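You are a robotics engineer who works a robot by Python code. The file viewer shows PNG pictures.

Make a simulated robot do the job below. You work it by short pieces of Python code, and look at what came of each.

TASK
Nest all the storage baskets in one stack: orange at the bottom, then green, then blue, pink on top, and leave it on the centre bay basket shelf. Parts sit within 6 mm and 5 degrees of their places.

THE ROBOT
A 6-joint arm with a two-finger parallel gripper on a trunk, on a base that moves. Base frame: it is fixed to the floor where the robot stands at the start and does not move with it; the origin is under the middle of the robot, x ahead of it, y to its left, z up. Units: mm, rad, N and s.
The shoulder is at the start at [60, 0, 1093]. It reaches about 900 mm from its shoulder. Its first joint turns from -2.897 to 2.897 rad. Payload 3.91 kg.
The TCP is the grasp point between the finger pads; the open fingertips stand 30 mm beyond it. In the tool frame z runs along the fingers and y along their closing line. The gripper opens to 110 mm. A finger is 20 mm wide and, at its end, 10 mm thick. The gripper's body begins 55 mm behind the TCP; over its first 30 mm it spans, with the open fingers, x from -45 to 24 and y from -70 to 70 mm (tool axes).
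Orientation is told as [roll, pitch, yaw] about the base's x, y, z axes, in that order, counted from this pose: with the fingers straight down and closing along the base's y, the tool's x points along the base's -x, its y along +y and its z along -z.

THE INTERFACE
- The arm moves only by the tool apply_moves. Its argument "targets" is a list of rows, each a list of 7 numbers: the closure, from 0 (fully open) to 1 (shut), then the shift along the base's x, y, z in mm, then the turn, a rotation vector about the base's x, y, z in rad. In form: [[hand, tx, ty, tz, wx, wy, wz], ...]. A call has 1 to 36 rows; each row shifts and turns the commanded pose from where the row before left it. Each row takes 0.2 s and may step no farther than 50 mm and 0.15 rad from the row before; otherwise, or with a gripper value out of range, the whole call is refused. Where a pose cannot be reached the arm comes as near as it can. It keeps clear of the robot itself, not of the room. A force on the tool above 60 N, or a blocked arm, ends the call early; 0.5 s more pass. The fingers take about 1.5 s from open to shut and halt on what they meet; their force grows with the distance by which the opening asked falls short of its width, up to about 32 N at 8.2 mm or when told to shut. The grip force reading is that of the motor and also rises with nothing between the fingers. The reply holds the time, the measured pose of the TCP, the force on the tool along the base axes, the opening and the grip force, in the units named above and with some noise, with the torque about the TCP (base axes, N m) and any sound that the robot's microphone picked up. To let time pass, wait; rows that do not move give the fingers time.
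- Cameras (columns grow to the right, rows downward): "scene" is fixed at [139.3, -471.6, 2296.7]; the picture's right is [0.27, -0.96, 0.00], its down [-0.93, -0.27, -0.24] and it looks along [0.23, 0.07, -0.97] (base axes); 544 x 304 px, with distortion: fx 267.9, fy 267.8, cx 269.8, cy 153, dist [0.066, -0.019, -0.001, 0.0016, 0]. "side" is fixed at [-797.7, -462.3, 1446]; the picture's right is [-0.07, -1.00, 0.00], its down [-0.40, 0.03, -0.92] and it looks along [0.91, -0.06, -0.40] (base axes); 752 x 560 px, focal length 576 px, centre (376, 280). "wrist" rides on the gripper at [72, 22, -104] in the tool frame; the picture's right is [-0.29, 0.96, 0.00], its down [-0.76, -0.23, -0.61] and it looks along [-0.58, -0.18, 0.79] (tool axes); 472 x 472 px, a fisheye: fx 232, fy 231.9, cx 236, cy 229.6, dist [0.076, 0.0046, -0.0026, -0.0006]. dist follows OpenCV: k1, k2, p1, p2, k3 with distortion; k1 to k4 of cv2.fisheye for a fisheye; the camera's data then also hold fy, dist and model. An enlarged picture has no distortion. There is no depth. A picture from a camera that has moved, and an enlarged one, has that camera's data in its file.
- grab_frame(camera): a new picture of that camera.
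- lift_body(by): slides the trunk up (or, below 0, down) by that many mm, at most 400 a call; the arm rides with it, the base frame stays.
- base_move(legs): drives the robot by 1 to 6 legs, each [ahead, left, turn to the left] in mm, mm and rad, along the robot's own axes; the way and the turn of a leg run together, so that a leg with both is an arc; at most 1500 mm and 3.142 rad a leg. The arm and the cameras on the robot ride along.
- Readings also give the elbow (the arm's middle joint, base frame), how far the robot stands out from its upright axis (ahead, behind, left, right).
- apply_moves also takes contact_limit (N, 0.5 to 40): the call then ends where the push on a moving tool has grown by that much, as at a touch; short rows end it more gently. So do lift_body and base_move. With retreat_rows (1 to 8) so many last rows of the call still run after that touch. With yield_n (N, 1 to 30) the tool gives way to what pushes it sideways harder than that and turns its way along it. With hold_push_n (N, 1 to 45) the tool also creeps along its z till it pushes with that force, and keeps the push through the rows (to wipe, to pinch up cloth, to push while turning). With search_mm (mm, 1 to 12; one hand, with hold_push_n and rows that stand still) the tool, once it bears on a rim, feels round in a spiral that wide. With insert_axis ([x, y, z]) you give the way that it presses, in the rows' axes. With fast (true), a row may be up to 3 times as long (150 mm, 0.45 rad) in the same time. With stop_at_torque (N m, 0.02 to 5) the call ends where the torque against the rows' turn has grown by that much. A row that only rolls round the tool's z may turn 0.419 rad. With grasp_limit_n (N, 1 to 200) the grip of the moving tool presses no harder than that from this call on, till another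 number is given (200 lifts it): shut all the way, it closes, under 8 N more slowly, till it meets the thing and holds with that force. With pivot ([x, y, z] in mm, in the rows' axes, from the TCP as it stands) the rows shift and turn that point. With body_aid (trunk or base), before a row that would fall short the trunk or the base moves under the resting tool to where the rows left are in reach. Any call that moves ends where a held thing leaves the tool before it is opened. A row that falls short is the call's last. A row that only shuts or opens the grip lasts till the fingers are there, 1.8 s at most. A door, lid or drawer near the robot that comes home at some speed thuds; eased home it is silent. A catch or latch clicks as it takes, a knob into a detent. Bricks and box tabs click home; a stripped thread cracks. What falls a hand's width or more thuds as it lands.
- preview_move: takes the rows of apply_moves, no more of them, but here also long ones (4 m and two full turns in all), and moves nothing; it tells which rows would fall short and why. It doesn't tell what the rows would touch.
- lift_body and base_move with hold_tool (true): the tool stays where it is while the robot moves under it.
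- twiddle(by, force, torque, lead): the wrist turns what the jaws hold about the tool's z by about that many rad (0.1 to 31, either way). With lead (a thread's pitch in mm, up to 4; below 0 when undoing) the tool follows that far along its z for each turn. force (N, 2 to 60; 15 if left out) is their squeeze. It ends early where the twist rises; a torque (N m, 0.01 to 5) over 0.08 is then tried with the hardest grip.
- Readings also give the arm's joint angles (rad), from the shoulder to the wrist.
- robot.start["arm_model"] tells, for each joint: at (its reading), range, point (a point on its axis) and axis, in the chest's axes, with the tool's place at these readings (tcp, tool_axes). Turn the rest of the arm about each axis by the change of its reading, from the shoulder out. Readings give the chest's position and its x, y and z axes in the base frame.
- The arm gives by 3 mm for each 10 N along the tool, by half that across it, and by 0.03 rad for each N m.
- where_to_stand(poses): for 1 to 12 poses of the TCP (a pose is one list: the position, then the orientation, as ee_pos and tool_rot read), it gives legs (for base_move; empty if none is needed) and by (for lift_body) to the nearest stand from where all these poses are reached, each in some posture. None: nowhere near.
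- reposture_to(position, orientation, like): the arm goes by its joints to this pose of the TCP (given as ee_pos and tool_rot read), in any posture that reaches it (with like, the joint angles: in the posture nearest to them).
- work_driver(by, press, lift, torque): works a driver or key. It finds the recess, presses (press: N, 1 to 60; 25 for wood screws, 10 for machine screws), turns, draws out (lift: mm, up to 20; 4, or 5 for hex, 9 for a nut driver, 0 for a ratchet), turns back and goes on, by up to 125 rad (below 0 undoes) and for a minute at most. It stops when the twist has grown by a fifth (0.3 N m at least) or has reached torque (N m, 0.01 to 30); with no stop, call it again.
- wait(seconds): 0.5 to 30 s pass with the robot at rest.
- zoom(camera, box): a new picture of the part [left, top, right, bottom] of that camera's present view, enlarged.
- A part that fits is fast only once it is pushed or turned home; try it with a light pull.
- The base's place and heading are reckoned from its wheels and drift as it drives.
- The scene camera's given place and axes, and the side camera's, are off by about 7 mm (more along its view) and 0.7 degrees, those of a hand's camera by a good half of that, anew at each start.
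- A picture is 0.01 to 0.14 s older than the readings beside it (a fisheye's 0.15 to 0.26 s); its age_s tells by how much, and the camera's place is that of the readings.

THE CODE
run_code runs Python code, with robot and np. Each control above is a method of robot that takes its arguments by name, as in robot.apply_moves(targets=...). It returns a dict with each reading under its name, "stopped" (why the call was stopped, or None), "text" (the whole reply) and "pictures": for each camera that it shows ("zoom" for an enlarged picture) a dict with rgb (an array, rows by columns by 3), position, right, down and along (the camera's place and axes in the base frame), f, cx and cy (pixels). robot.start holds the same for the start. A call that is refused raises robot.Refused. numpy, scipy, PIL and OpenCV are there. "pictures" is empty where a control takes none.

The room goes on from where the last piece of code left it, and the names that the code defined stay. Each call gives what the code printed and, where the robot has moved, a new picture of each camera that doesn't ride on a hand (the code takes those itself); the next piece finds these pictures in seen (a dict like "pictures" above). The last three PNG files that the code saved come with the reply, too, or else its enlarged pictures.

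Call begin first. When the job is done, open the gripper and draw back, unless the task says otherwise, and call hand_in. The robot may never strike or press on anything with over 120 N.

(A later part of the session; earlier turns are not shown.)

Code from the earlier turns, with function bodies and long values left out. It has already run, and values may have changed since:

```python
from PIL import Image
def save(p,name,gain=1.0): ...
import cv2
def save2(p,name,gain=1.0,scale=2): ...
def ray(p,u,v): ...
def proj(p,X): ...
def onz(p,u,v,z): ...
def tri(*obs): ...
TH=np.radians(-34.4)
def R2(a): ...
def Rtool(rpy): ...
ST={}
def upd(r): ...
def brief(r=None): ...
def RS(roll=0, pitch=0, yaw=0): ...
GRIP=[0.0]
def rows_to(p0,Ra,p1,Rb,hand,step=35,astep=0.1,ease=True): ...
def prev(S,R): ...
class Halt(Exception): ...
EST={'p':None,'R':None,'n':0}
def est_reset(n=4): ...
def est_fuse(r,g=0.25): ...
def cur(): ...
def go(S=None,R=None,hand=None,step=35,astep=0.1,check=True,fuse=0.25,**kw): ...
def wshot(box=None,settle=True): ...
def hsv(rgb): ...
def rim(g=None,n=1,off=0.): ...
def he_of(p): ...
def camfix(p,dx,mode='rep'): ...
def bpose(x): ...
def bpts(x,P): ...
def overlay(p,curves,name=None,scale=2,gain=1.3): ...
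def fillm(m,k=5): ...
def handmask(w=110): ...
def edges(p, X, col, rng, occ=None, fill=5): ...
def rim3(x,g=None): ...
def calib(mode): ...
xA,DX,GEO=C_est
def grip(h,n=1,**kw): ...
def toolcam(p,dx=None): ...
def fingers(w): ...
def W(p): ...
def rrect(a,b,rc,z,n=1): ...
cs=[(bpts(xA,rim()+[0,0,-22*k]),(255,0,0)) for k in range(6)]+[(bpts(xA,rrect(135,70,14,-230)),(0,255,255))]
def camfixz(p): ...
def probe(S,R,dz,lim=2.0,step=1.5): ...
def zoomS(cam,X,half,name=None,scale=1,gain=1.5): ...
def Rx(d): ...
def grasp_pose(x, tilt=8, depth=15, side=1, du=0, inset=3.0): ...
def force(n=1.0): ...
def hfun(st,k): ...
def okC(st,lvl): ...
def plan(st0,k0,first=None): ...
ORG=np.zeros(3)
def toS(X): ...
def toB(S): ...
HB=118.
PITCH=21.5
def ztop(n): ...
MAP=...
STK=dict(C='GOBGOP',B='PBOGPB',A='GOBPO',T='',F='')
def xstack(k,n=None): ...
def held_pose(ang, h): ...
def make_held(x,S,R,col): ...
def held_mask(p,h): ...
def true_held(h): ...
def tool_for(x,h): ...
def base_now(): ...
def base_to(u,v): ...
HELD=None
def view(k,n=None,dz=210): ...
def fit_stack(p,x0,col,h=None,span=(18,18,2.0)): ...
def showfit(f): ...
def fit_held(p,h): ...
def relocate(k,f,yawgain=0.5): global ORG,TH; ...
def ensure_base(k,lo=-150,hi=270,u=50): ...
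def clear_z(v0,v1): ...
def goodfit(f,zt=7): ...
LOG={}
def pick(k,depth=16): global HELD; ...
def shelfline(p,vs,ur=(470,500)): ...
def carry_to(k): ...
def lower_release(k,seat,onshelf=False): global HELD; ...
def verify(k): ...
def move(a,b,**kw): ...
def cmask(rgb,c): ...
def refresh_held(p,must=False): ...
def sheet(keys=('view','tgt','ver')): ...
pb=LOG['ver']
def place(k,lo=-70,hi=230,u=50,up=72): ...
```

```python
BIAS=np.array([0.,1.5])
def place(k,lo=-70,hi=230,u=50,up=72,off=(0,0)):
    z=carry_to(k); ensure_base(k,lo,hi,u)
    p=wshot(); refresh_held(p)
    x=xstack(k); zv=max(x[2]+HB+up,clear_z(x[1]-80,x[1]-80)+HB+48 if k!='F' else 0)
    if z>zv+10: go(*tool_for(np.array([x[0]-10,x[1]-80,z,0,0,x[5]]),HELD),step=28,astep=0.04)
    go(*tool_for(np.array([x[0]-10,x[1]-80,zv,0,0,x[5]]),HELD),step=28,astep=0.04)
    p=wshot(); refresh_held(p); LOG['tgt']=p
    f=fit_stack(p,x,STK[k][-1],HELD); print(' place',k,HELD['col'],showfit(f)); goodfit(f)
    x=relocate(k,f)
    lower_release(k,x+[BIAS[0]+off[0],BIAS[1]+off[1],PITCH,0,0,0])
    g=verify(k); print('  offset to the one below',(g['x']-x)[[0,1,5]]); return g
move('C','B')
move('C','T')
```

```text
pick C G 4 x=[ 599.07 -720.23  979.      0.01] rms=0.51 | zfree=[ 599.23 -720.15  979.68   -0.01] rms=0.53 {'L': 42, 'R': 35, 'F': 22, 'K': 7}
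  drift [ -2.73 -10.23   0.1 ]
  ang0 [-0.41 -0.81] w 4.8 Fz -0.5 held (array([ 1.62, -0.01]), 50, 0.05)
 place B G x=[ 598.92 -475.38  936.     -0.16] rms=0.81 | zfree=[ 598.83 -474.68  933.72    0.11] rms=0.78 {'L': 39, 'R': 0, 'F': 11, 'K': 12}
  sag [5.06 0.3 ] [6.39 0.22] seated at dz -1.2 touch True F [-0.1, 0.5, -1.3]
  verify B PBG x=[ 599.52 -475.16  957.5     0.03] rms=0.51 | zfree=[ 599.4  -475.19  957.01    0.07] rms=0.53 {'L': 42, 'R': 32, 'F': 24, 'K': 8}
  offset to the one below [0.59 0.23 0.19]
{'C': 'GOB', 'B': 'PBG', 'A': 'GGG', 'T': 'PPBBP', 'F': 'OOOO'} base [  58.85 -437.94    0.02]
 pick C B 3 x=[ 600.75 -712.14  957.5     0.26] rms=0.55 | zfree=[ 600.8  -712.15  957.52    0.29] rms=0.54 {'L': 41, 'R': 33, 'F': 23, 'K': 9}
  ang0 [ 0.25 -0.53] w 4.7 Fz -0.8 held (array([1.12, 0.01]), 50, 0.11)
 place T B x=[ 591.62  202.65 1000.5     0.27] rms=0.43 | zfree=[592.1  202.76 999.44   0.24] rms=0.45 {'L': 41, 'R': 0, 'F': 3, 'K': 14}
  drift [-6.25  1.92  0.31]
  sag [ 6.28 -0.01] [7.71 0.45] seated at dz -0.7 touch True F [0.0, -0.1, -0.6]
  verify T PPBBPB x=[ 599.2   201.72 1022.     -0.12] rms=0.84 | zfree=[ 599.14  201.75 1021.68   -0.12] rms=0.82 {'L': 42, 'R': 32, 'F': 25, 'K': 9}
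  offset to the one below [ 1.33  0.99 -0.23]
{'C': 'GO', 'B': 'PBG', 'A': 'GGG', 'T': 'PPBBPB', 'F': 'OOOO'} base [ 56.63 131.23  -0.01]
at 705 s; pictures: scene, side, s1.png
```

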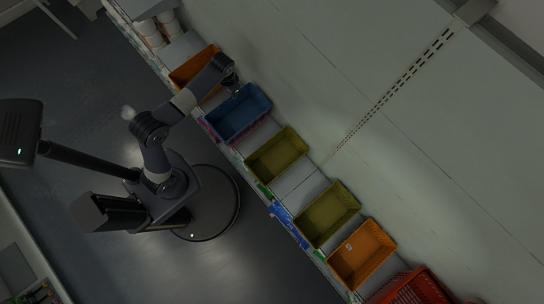

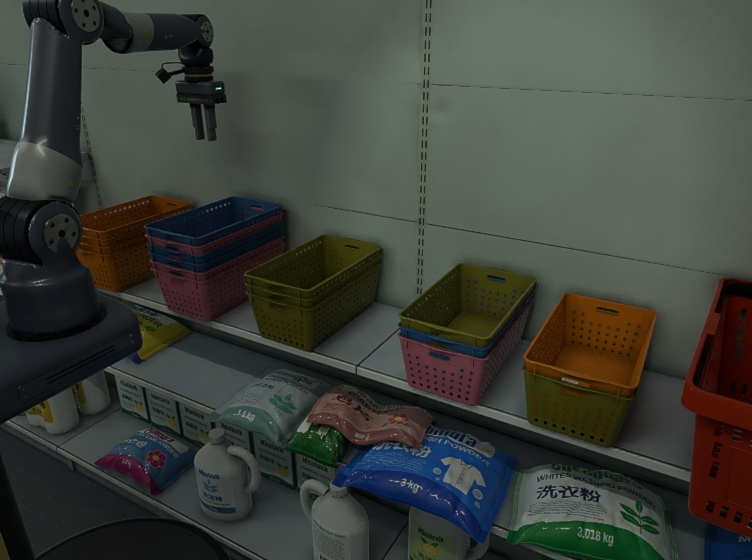

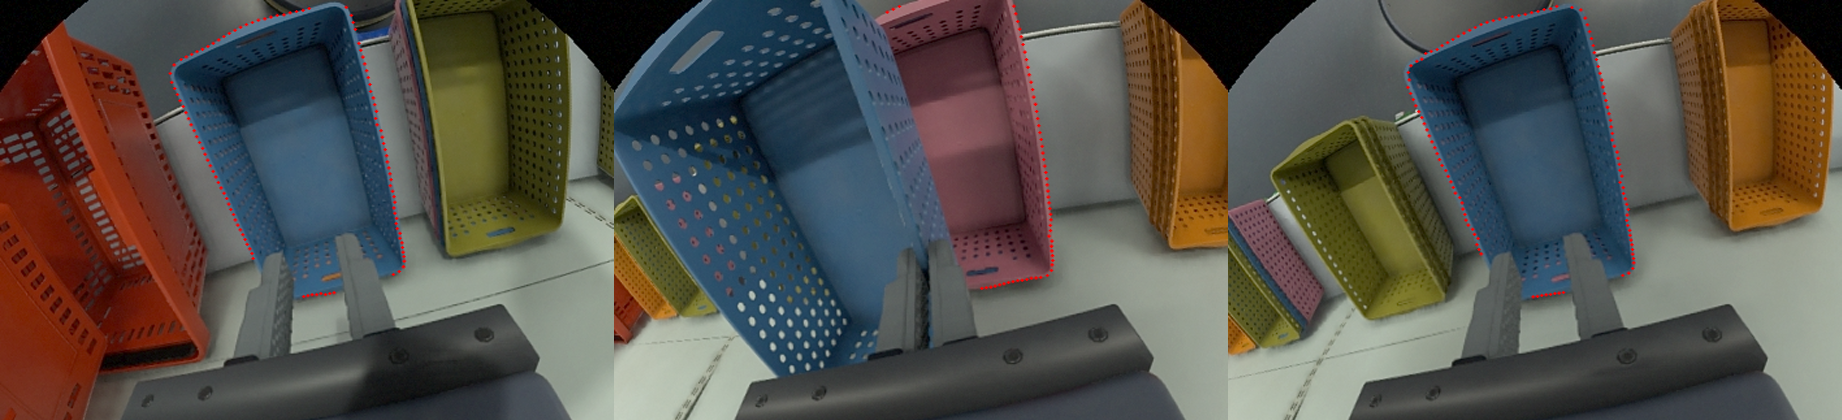

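```python
move('C','F')
move('B','F')
zoomS('side',[560,520,920],60,'s3.png',1);
```

```text
pick C O 2 x=[ 603.64 -714.48  936.      0.28] rms=0.33 | zfree=[ 603.73 -714.49  936.35    0.24] rms=0.34 {'L': 41, 'R': 33, 'F': 25, 'K': 8}
  drift [ 2.89 -2.34  0.01]
  ang0 [-0.49 -0.45] w 4.7 Fz -1.7 held (array([ 0.53, -0.17]), 46, 0.19)
 place F O x=[596.46 538.29 979.     0.07] rms=0.24 | zfree=[596.57 538.41 978.38   0.06] rms=0.25 {'L': 42, 'R': 0, 'F': 6, 'K': 14}
  drift [-0.2  10.04 -0.27]
  sag [7.3  0.21] [ 8.51 -0.03] seated at dz -2.3 touch True F [-0.9, 0.1, -0.1]
  verify F OOOOO x=[ 598.59  527.31 1000.5     0.3 ] rms=0.4 | zfree=[ 598.81  527.22 1001.62    0.2 ] rms=0.34 {'L': 42, 'R': 33, 'F': 26, 'K': 8}
  offset to the one below [ 1.93 -0.95  0.09]
{'C': 'G', 'B': 'PBG', 'A': 'GGG', 'T': 'PPBBPB', 'F': 'OOOOO'} base [ 43.01 463.92   0.01]
 pick B G 3 x=[ 598.61 -481.09  957.5    -0.41] rms=0.48 | zfree=[ 598.95 -480.97  958.81   -0.4 ] rms=0.41 {'L': 41, 'R': 34, 'F': 23, 'K': 8}
  drift [-0.9  -5.94 -0.43]
  pre-grasp fit None 0 99
  ang0 [-0.8 -0.6] w 4.8 Fz -1.2 held (array([2.42, 0.53]), 51, 0.46)
 place F G x=[ 591.38  535.28 1000.5     0.43] rms=0.21 | zfree=[ 591.5   535.33 1000.11    0.42] rms=0.2 {'L': 41, 'R': 0, 'F': 4, 'K': 15}
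  drift [-7.21  7.97  0.13]
  sag [10.01  0.65] [11.99 -0.1 ] seated at dz 1.9 touch True F [0.6, 0.0, -0.9]
  verify F OOOOOG x=[ 597.58  527.15 1022.      0.49] rms=0.61 | zfree=[ 597.43  527.14 1021.34    0.46] rms=0.56 {'L': 42, 'R': 33, 'F': 22, 'K': 8}
  offset to the one below [-1.01 -0.17  0.13]
{'C': 'G', 'B': 'PB', 'A': 'GGG', 'T': 'PPBBPB', 'F': 'OOOOOG'} base [ 58.52 442.87   0.01]
at 801 s; pictures: scene, side, s1.png, s3.png
```

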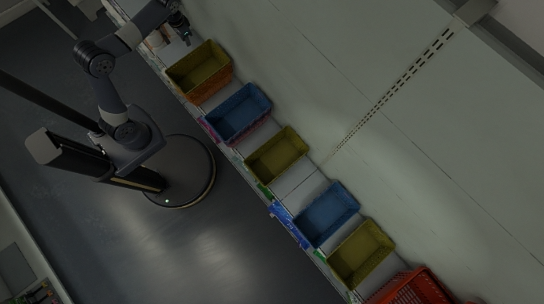

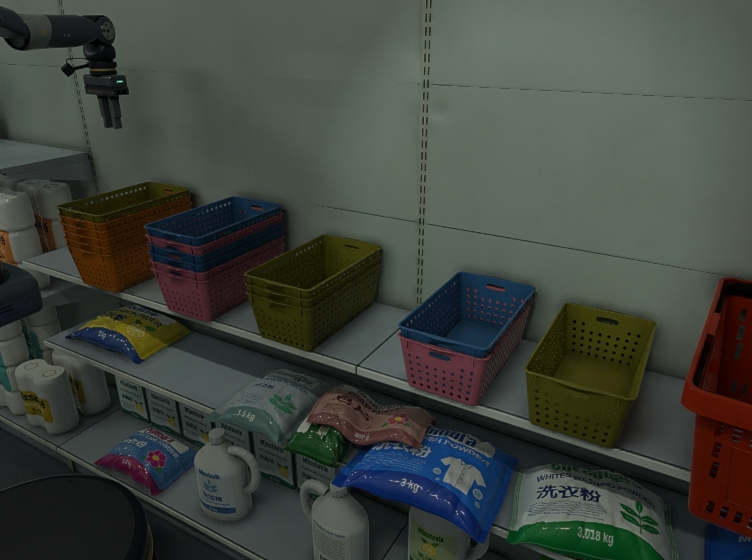

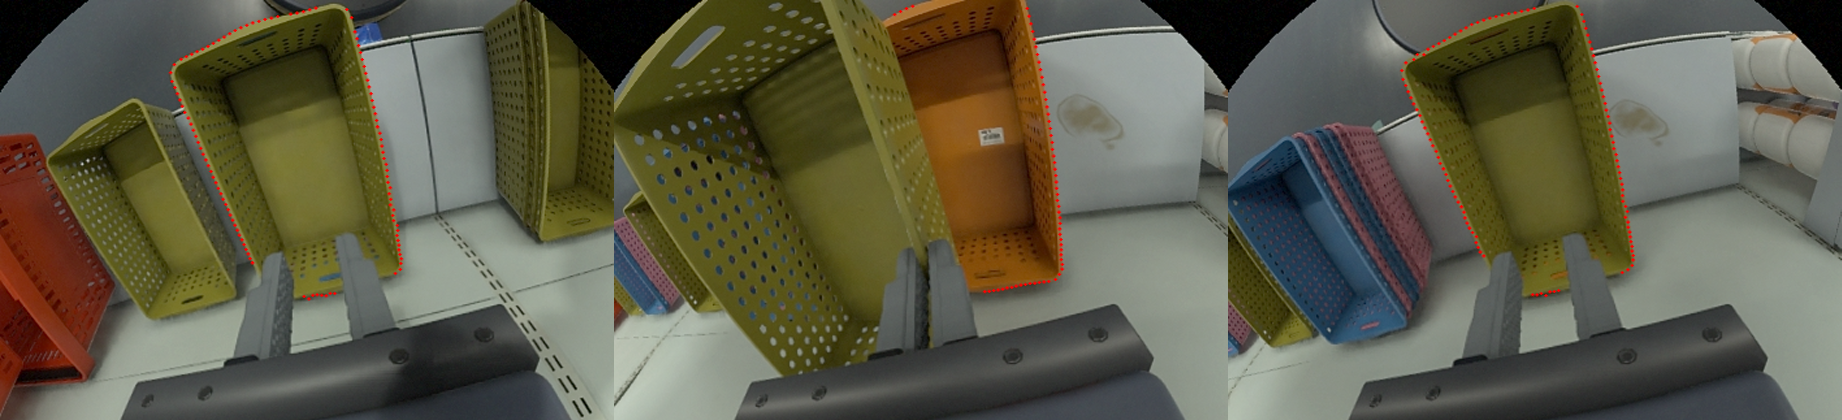

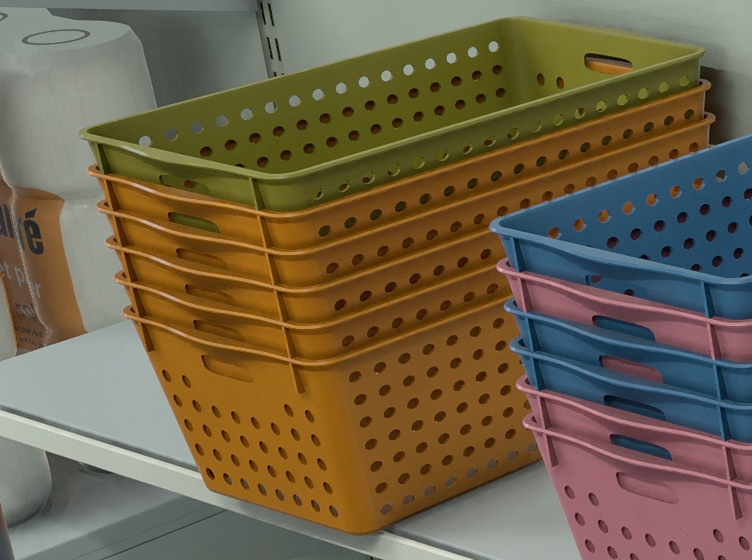

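```python
def reach_ok(S,R):
    return 'every row is in reach' in prev(S,R)['text']
def pick(k,depth=16):
    global HELD
    col=STK[k][-1]
    ensure_base(k,hi=(100 if k=='T' else 270))
    if GRIP[0]!=0.76: grip(0.76)
    x=xstack(k); pS=toS(EST['p']); zv=x[2]+215; Rv=RS(0,0,x[5])
    if pS[1]>320:   # still over or beside the final stack: leave it sideways first
        assert pS[2]>ztop(len(STK['F']))+55
        go([min(pS[0],560),310,pS[2]],step=45); pS=toS(EST['p'])
    zsafe=max([ztop(len(STK[j])) for j in 'CBAT' if STK[j] and min(pS[1],x[1])-200<MAP[j][1]<max(pS[1],x[1])+200])+85
    assert pS[2]>zsafe-10
    if zv<zsafe: go([x[0]-2,x[1]+5,zsafe],Rv,step=45)
    go([x[0]-2,x[1]+5,zv],Rv,step=45); p=wshot(); LOG['view']=p
    f=fit_stack(p,x,col); print(' pick',k,col,len(STK[k]),showfit(f)); goodfit(f)
    x=relocate(k,f)
    S,R=grasp_pose(x,depth=depth); zt=R[:,2]@R2(TH)
    go(S-zt*32,R,step=40)
    r=go(S,R,step=5,contact_limit=3.5)
    if r['stopped']: raise Halt('touched on the way to the grasp: '+r['text'])
    p=wshot(); LOG['pre']=p; h=make_held(x,S,R,col); a,n,e=fit_held(p,h)
    if a is None or n<20 or e>1.2 or abs(a[0]+0.5)>1.3: a=np.array([-0.45,-0.55])
    h['ang0']=a.copy(); h['ang']=a.copy()
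    grip(0.9); r=grip(1.0)
    if not 3.5<r['width']<7: raise Halt('odd width '+r['text'])
    HELD=h; STK[k]=STK[k][:-1]
    r=go(S+[-1,0,40],R,step=10)
    if r['force'][2]<-4.5: raise Halt('heavy '+r['text'])
    r=go(S+[-10,0,HB+22],R,step=22)
    p=wshot(); LOG['lift']=p
    print('  w',r['width'],'Fz',ST['force'][2],'held',refresh_held(p))
def carry_to(k):
    pS=toS(EST['p']); Rr,tt=true_held(HELD); c=toS(EST['p']+EST['R']@tt); bv=base_now()[1]
    lo,hi=min(c[1],MAP[k][1])-230,max(c[1],MAP[k][1])+230
    zl=max([ztop(len(STK[j])) for j in 'CBAT' if STK[j] and lo<MAP[j][1]<hi]+[800])+HB+48
    if zl>c[2]+3: go([pS[0],pS[1],pS[2]+zl-c[2]],step=25)
    z=max(zl,c[2])
    if k=='F':
        zf=ztop(len(STK['F']))+HB+45
        if zf>z+3:
            pS=toS(EST['p']); v=min(max(pS[1],bv-60),max(pS[1],290))
            go([550,v,pS[2]+zf-z],step=28); z=zf
    return z
r=upd(robot.lift_body(by=10)); est_reset(1)
move('C','F')
move('A','F')
zoomS('side',[560,520,940],65,'s3.png',1);
```

```text
pick C G 1 x=[ 604.34 -725.6   914.5     0.13] rms=0.54 | zfree=[ 604.29 -725.68  914.03    0.13] rms=0.49 {'L': 41, 'R': 35, 'F': 24, 'K': 8}
  drift [  3.58 -13.46  -0.15]
  w 4.8 Fz -1.3 held (array([ 0.75, -0.08]), 48, 0.08)
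 place F G x=[ 591.39  538.52 1022.      0.67] rms=0.48 | zfree=[ 592.08  538.77 1020.53    0.67] rms=0.4 {'L': 41, 'R': 0, 'F': 4, 'K': 15}
  drift [-6.19 11.37  0.18]
  sag [6.47 0.4 ] [ 8.1  -0.09] seated at dz -1.5 touch True F [0.9, 0.5, -1.0]
  verify F OOOOOGG x=[ 599.64  526.48 1043.5     0.94] rms=0.58 | zfree=[ 599.42  526.42 1042.6     0.92] rms=0.53 {'L': 42, 'R': 32, 'F': 26, 'K': 9}
  offset to the one below [ 2.06 -0.66  0.36]
{'C': '', 'B': 'PB', 'A': 'GGG', 'T': 'PPBBPB', 'F': 'OOOOOGG'} base [ 55.82 440.57   0.01]
 pick A G 3 x=[ 613.3  -100.14  957.5    -0.17] rms=0.55 | zfree=[ 613.33 -100.14  957.61   -0.21] rms=0.59 {'L': 41, 'R': 32, 'F': 24, 'K': 8}
  drift [ 8.31 -2.28 -0.32]
  w 4.9 Fz -1.3 held (array([1.94, 0.83]), 51, 0.54)
 place F G x=[ 586.76  532.98 1043.5     1.25] rms=0.42 | zfree=[ 587.66  533.18 1042.03    1.24] rms=0.41 {'L': 40, 'R': 0, 'F': 3, 'K': 15}
  drift [-12.88   6.5    0.31]
{'C': '', 'B': 'PB', 'A': 'GG', 'T': 'PPBBPB', 'F': 'OOOOOGG'} base [ 61.78 455.55   0.01]
Traceback (most recent call last):
  File "code41", line 48, in <module>
    move('A','F')
    ~~~~^^^^^^^^^
  File "code32", line 32, in move
    pick(a); place(b,**kw)
             ~~~~~^^^^^^^^
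  File "code39", line 12, in place
    lower_release(k,x+[BIAS[0]+off[0],BIAS[1]+off[1],PITCH,0,0,0])
    ~~~~~~~~~~~~~^^^^^^^^^^^^^^^^^^^^^^^^^^^^^^^^^^^^^^^^^^^^^^^^^
  File "code31", line 15, in lower_release
    if r['stopped']: raise Halt('early touch %s '%(toS(EST['p'])-S1)+r['text'])
                     ^^^^^^^^^^^^^^^^^^^^^^^^^^^^^^^^^^^^^^^^^^^^^^^^^^^^^^^^^^
Halt: early touch [-0.29  0.35  8.84] time: 889.4
ee_pos: [827.5, 200.7, 1085.9]
tool_rot: [-0.327, 0.0, -0.575]
force: [1.7, 0.8, -1.6]
torque: [0.12, -0.1, 0.05]
width: 5.0
gripper_force: 32.1
joint angles: [-0.436, 0.74, 0.0, 1.216, -0.304, 1.335, 0.518]
elbow: [566.1, 298.7, 1433.4]
joints allow a turn about the tool's z of: [2.443, -3.491]
trunk travel left (down, up): [-586.0, 4.0]
robot x, y, heading: [292.0, 365.1, -0.584]
stands out: [589.0, 296.0, 296.0, 296.0]
chest position: [295.6, 364.5, 1146.1]
chest axes: [[0.8338, -0.5521, -0.001], [0.5521, 0.8338, -0.001], [0.0014, 0.0003, 1.0]]
stopped in row 11: the force on the tool changed by as much as was asked; the commanded pose now lies on the row's line, as far along as the tool got
at 890 s; pictures: scene, side, s1.png
```

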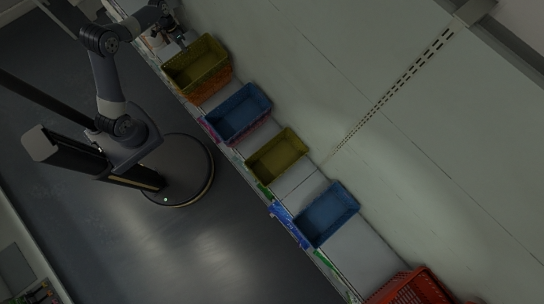

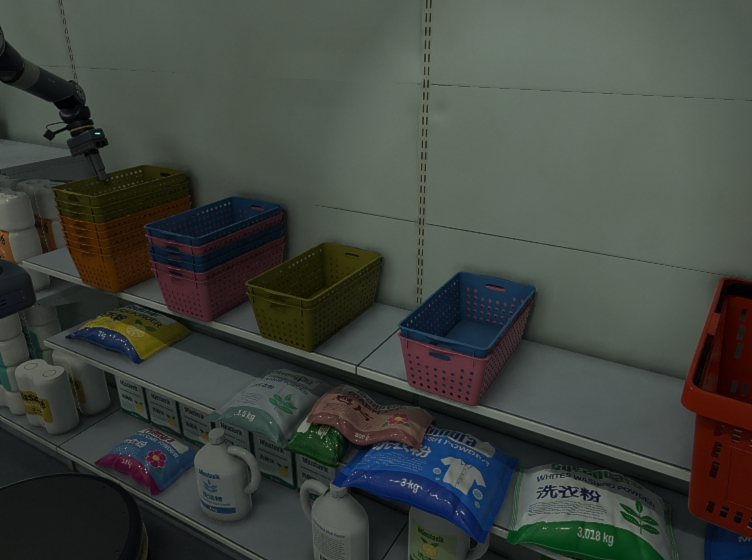

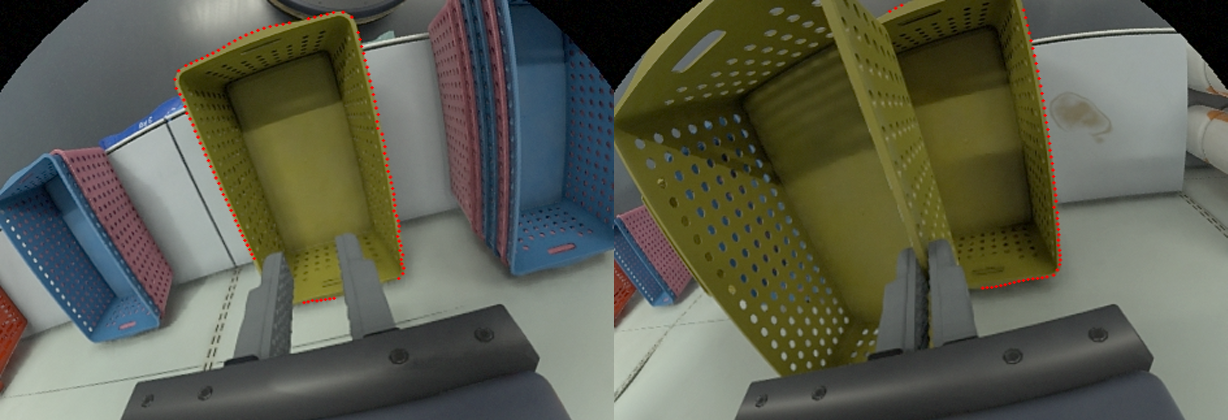

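```python
print(force(1.0))
zoomS('side',[590,530,1020],52,'s3.png',2)
p=wshot(); print(refresh_held(p))
Rr,tt=held_pose(HELD['ang'],HELD)
a=overlay(toolcam(p),[(rim(n=2)@Rr.T+tt,(255,0,0))])
b=overlay(W(p),[(bpts(xstack('F'),rim()),(255,0,0))])
Image.fromarray(np.hstack([a,b])).save('s1.png')
print(MAP['F'],shelfline(p,range(700,900,20)).T)
```

```text
(array([ 1.97,  0.13, -1.3 ]), array([ 0.08, -0.01,  0.07]))
(array([10.84,  0.08]), 68, 0.26)
[599.64 526.48   1.1 ] [[700.  720.  740.  760.  780.  800.  820.  840.  860.  880. ]
 [489.5 489.5 489.5 489.5 489.5 489.  489.  484.5 489.5 495.5]
 [483.5 483.5 483.5 483.5 483.  483.  492.  499.5 476.  478. ]]
at 892 s; pictures: scene, side, s3.png, s1.png
```

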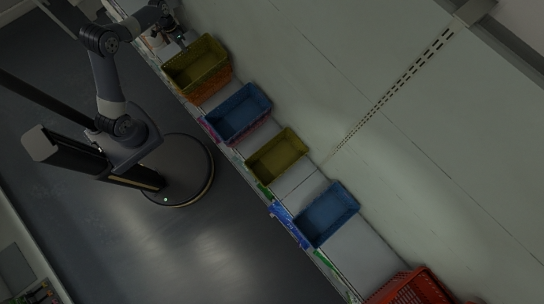

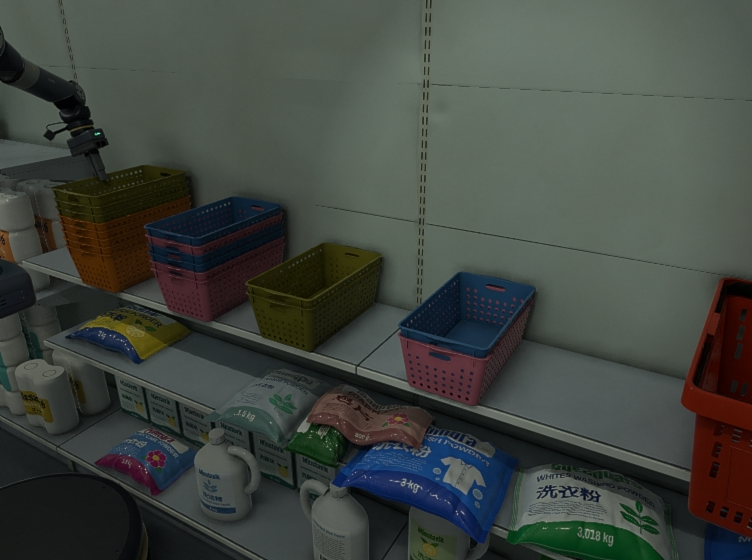

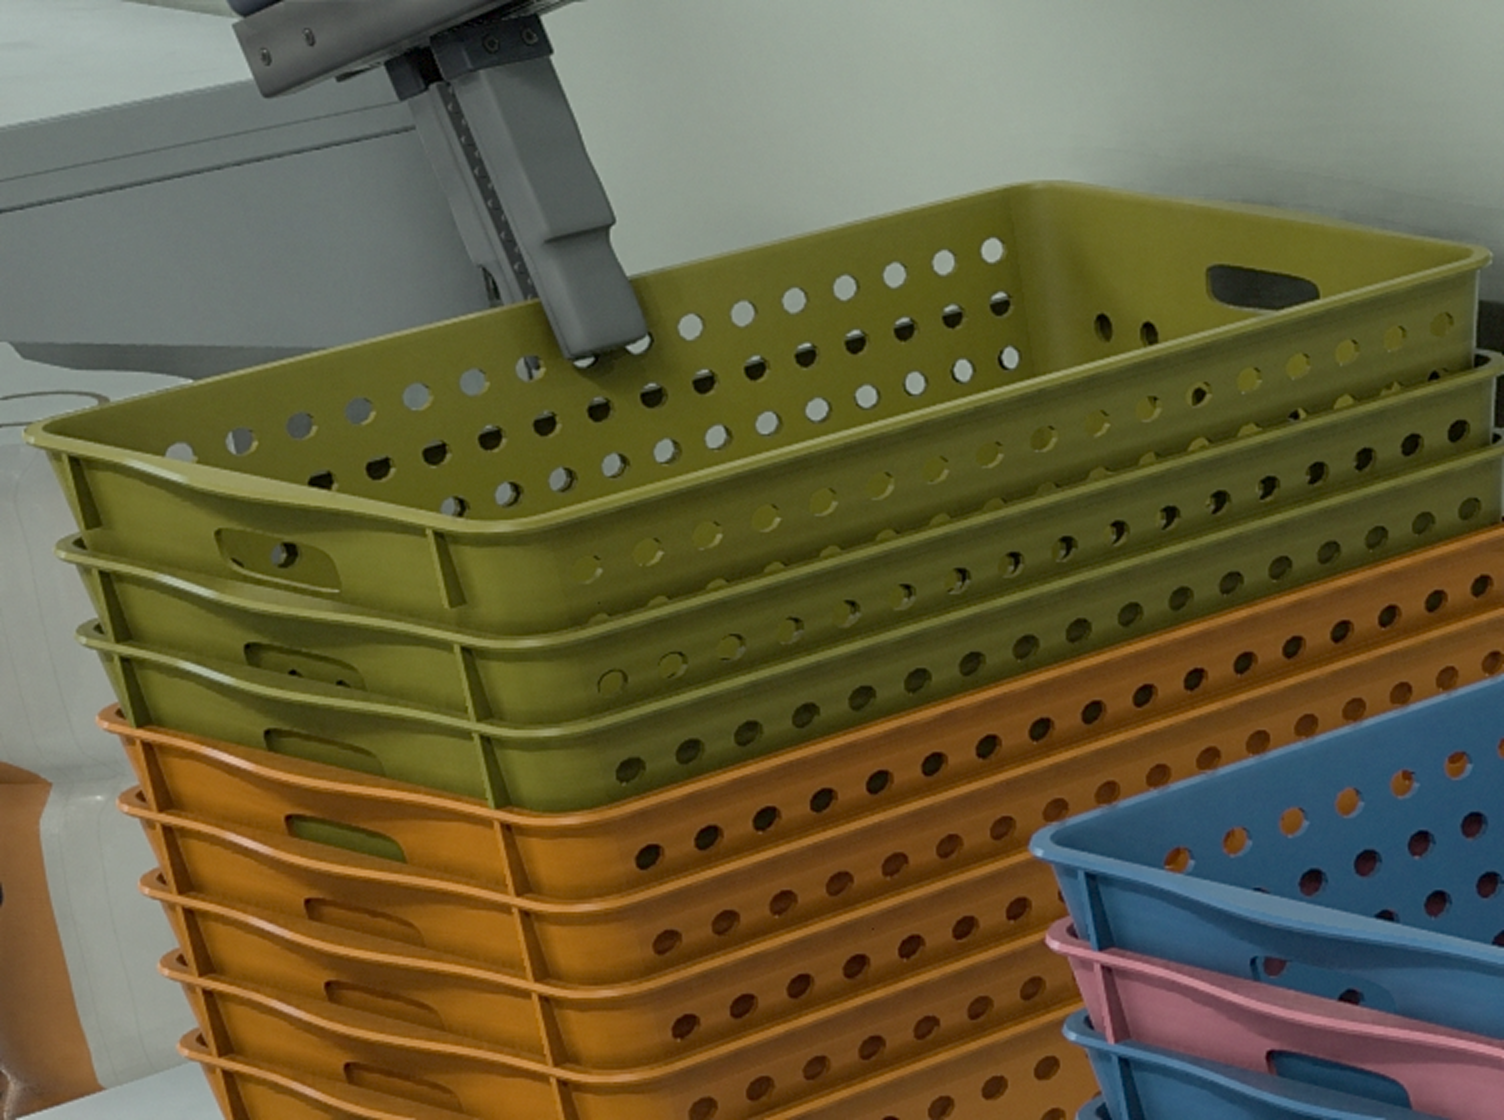

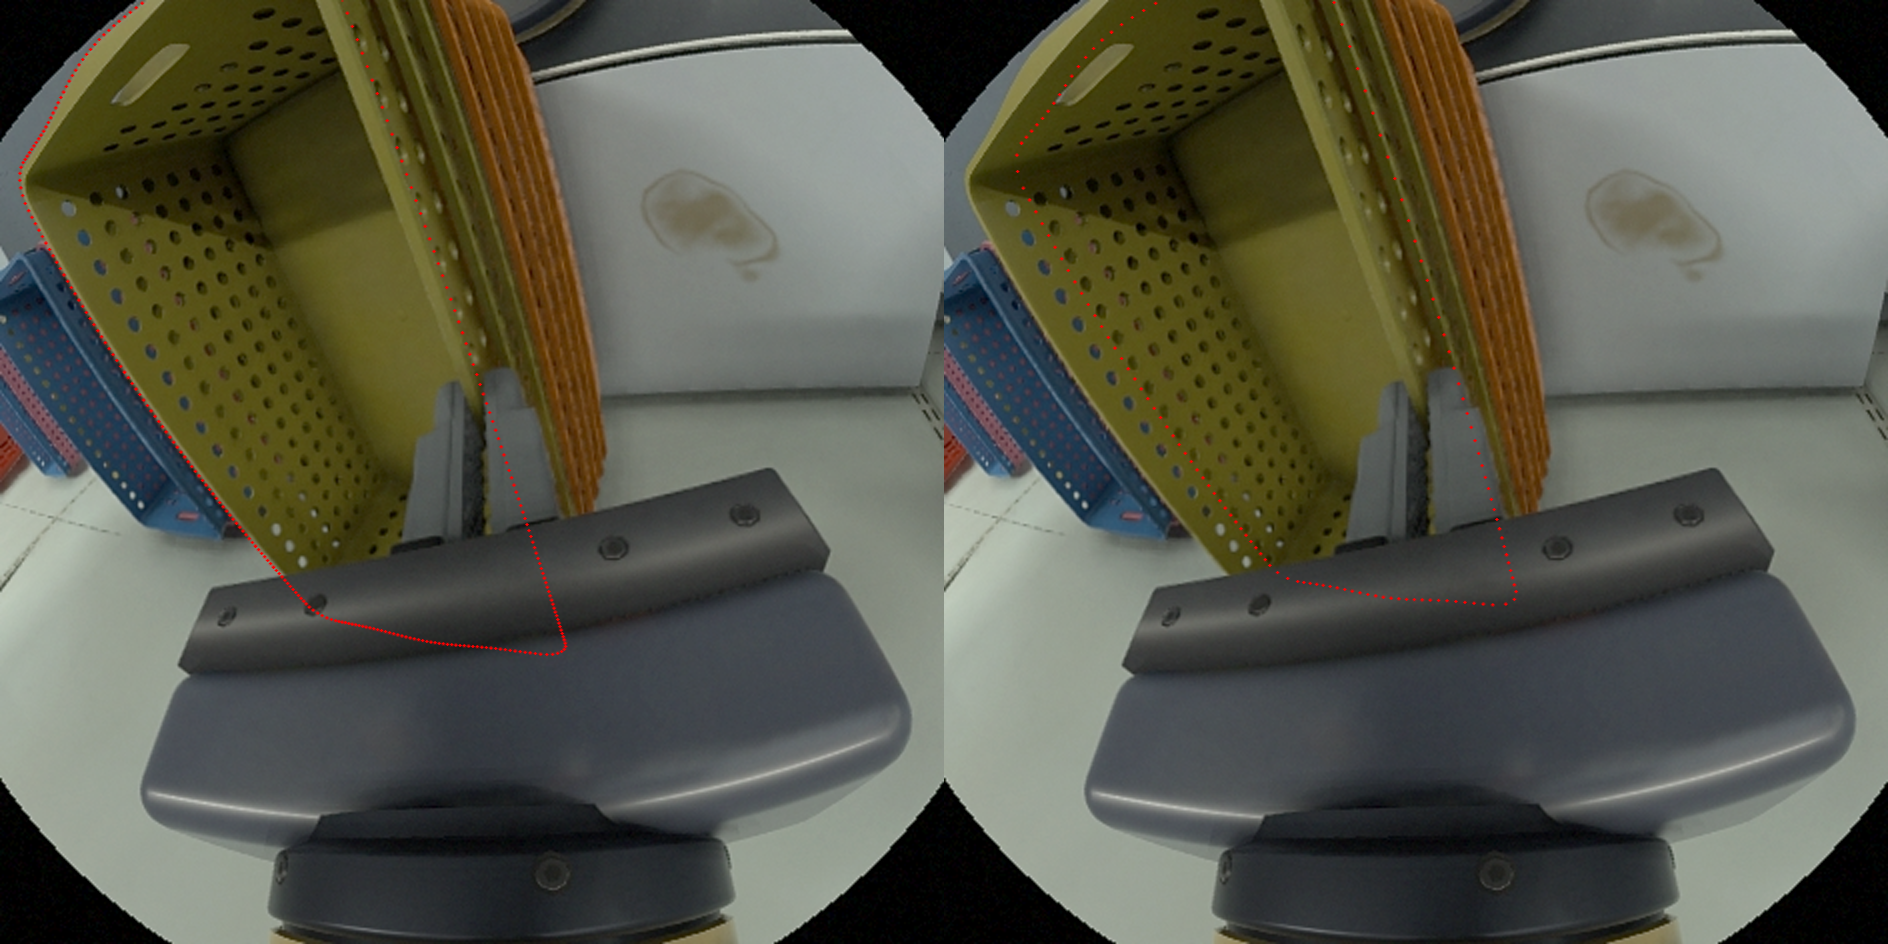

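```python
def settle_down(S1,R1,maxit=6):
    # lower with a touch limit; on an early touch give way sideways along the felt force
    S1=np.array(S1,float)
    for it in range(maxit):
        dz=(toS(EST['p'])-S1)[2]
        if dz>9: r=go(S1+[0,0,7],R1,step=4,contact_limit=3)
        if dz<=9 or not r['stopped']: r=go(S1+[0,0,-5],R1,step=1.5,contact_limit=2.5)
        dz=(toS(EST['p'])-S1)[2]
        if dz<=3.0: return dz,r
        F,_=force(1.0); print('  early touch dz',round(dz,1),'F',F)
        if np.hypot(F[0],F[1])<0.6 and dz<=5.5: return dz,r
        S1[:2]+=np.clip(F[:2]*0.9,-2,2)
        go(S1+[0,0,dz+1.5],R1,step=2,contact_limit=5)
    raise Halt('will not seat')
def finish(k):
    global HELD
    grip(0.76)
    pS=toS(EST['p']); zt=EST['R'][:,2]@R2(TH)
    STK[k]+=HELD['col']; HELD=None
    go(pS-zt*45,step=14)
xbelow=xstack('F'); pS=toS(EST['p']); R1=EST['R'].copy(); S1=pS+[2,0,-8.8]
go(pS+[2,0,0.5],R1,step=2); print(force(1))
dz,r=settle_down(S1,R1); print(dz,r['force'])
finish('F'); g=verify('F'); print((g['x']-xbelow)[[0,1,5]])
print(shelfline(LOG['ver'],range(680,900,20)).T)
# side view of the stack from the left
go([600,640,1280],RS(0,0,0))
go([585,770,1230],RS(-28,0,0)); pl=wshot()
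cs=[(bpts(xstack('F',n),rim()),(255,0,0)) for n in range(1,9)]
overlay(W(pl),cs,'s1.png',scale=3);
```

```text
(array([ 0.38,  0.5 , -0.3 ]), array([ 0.12, -0.02,  0.  ]))
-0.9600000000000364 [-0.1, -0.8, -0.4]
  verify F OOOOOGGG x=[ 600.84  527.6  1065.      1.27] rms=0.56 | zfree=[ 600.65  527.68 1064.31    1.33] rms=0.61 {'L': 42, 'R': 32, 'F': 23, 'K': 8}
[1.2  1.11 0.17]
[[680.  700.  720.  740.  760.  780.  800.  820.  840.  860.  880. ]
 [489.5 489.5 488.5 489.  488.5 488.5 488.5 488.  488.  488.  488. ]
 [483.  483.  483.  483.  483.  482.5 482.5 482.5 482.5 482.  481.5]]
Traceback (most recent call last):
  File "code43", line 29, in <module>
    go([585,770,1230],RS(-28,0,0)); pl=wshot()
    ~~^^^^^^^^^^^^^^^^^^^^^^^^^^^^
  File "code11", line 22, in go
    if 'every row is in reach' not in t: raise Halt(t)
                                         ^^^^^^^^^^^^^
Halt: would fall short: row 1 (row 1: joint 5 at its end (1 is at the shoulder); short by 6.0 mm and 0.017 rad; no clear posture reaches the last pose from here; it does with the base 100.0 mm ahead and 0.0 to the left; it does with the tool turned by [0.209, -0.14, 0.0] rad about the base axes; with body_aid the robot looks for a place from which the rows are in reach)
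at 904 s; pictures: scene, side
```

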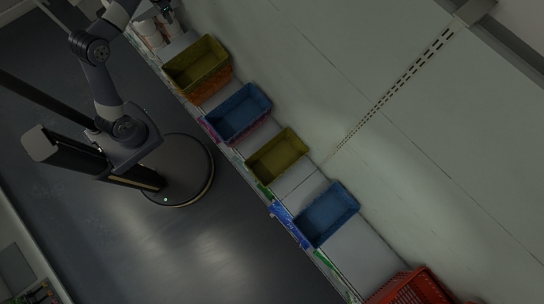

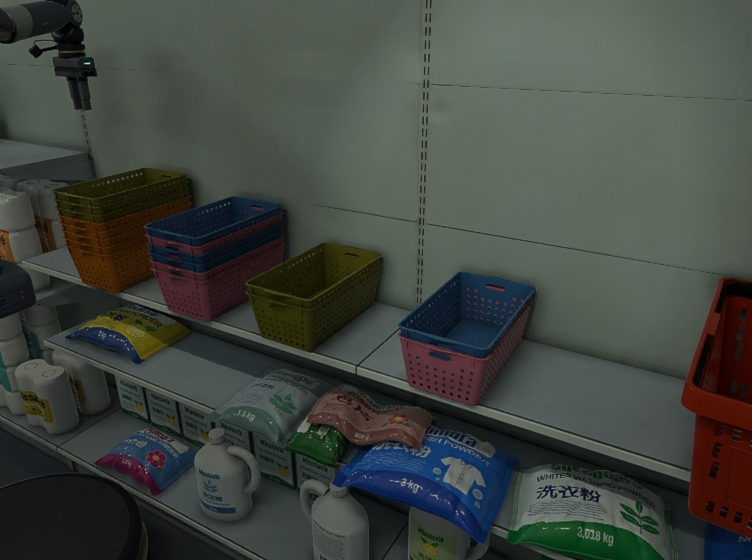

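```python
# re-anchor my working frame on the shelf's front edge
def anchor(p,vs):
    global TH,ORG
    sl=shelfline(p,vs); k,c=np.polyfit(sl[:,0],(sl[:,1]+sl[:,2])/2+3,1)
    res=np.abs((sl[:,1]+sl[:,2])/2+3-(k*sl[:,0]+c)).max()
    if res>1.5 or len(sl)<6: print('anchor skipped',res); return
    v0=MAP['F'][1]; Bp=toB([k*v0+c,v0,0]); FB=toB([MAP['F'][0],MAP['F'][1],0]); yB=TH+np.radians(MAP['F'][2])
    TH=TH-np.arctan(k); ORG=Bp-R2(TH)@np.array([480.5,v0,0]); f=toS(FB); MAP['F']=np.array([f[0],f[1],np.degrees(yB-TH)])
    print('  anchored: F',MAP['F'])
anchor(LOG['ver'],range(680,900,20))
go([560,760,1200],RS(-22,0,0)); pl=wshot()
cs=[(bpts(xstack('F',n),rim()),(255,0,0)) for n in range(1,9)]
overlay(W(pl),cs,'s1.png',scale=3);
go([560,700,1280],RS(0,0,0))
```

```text
anchored: F [590.97 526.81   0.86]
at 908 s; pictures: scene, side, s1.png
```

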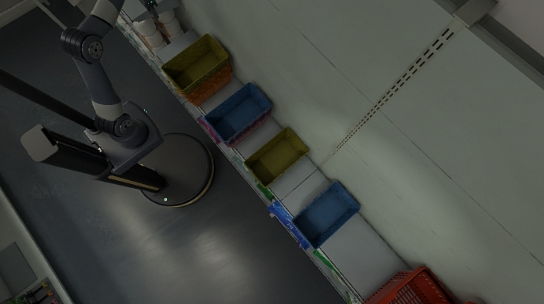

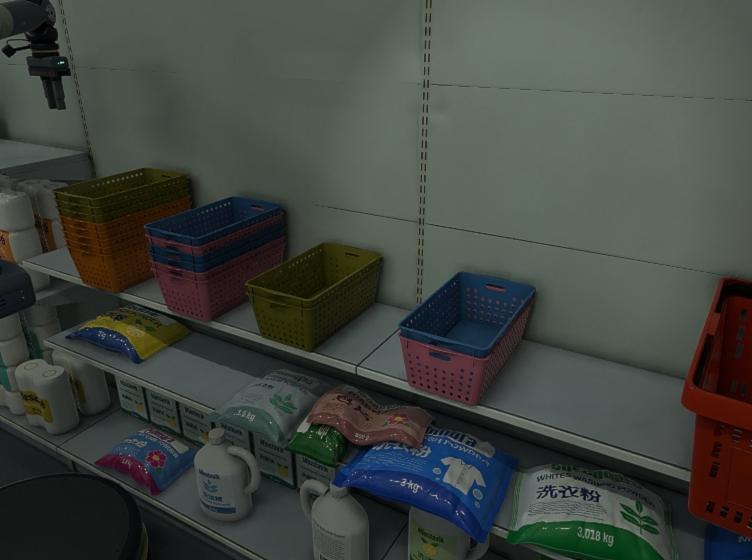

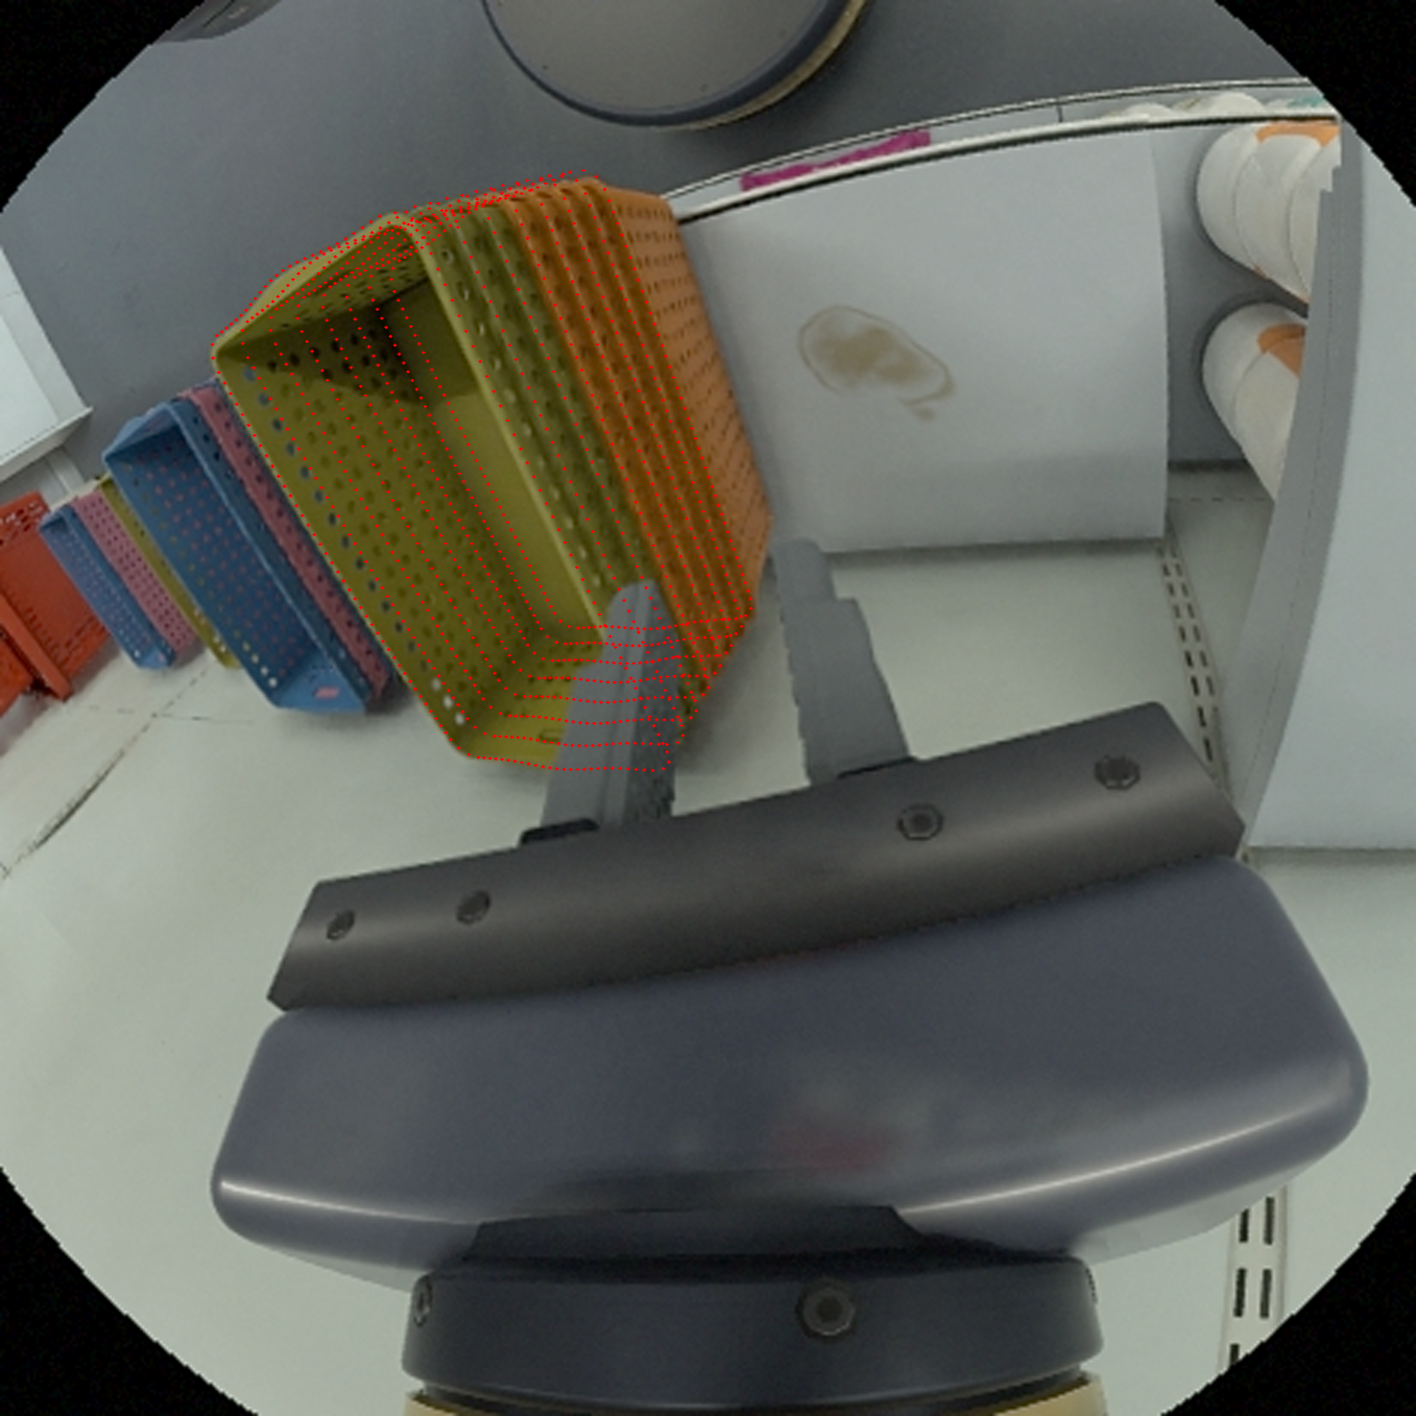

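```python
def wzoom(S,half):
    p=wshot(); uv=proj(W(p),toB(S))[0]
    c=np.clip(uv,half,472-half)
    return wshot([float(round(c[0]-half)),float(round(c[1]-half)),float(round(c[0]+half)),float(round(c[1]+half))],settle=False)
def vis(cam,X,x):
    # keep the rim points on the camera-facing sides
    R,t=bpose(x); L=(X-t)@R; c=(np.array(cam['position'])-t)@R
    return X[((L[:,0]<-GEO['a']+18)&(c[0]<-GEO['a']))|((L[:,1]>GEO['b']-18)&(c[1]>GEO['b']))|((L[:,1]<-GEO['b']+18)&(c[1]<-GEO['b']))]
def stack_over(p,x0,ns,scale=3):
    q=W(p); cs=[]
    for n in ns:
        x=np.array([x0[0],x0[1],ztop(n),0,0,x0[2]]); cs.append((vis(q,bpts(x,rim(n=2)),x),(255,255,255)))
    return overlay(q,cs,scale=scale,gain=1.6)
go([520,760,1180],RS(-22,0,0)); pL=wzoom([440,617,990],45)
go([500,700,1280],RS(0,0,0))
go([400,530,1260],RS(0,-15,0)); pF=wzoom([440,527,990],95)
Image.fromarray(stack_over(pL,MAP['F'],range(1,9))).save('s1.png')
Image.fromarray(stack_over(pF,MAP['F'],range(1,9))).save('s2.png')
go([520,530,1280],RS(0,0,0))
```

```text
at 917 s; pictures: scene, side, s1.png, s2.png
```

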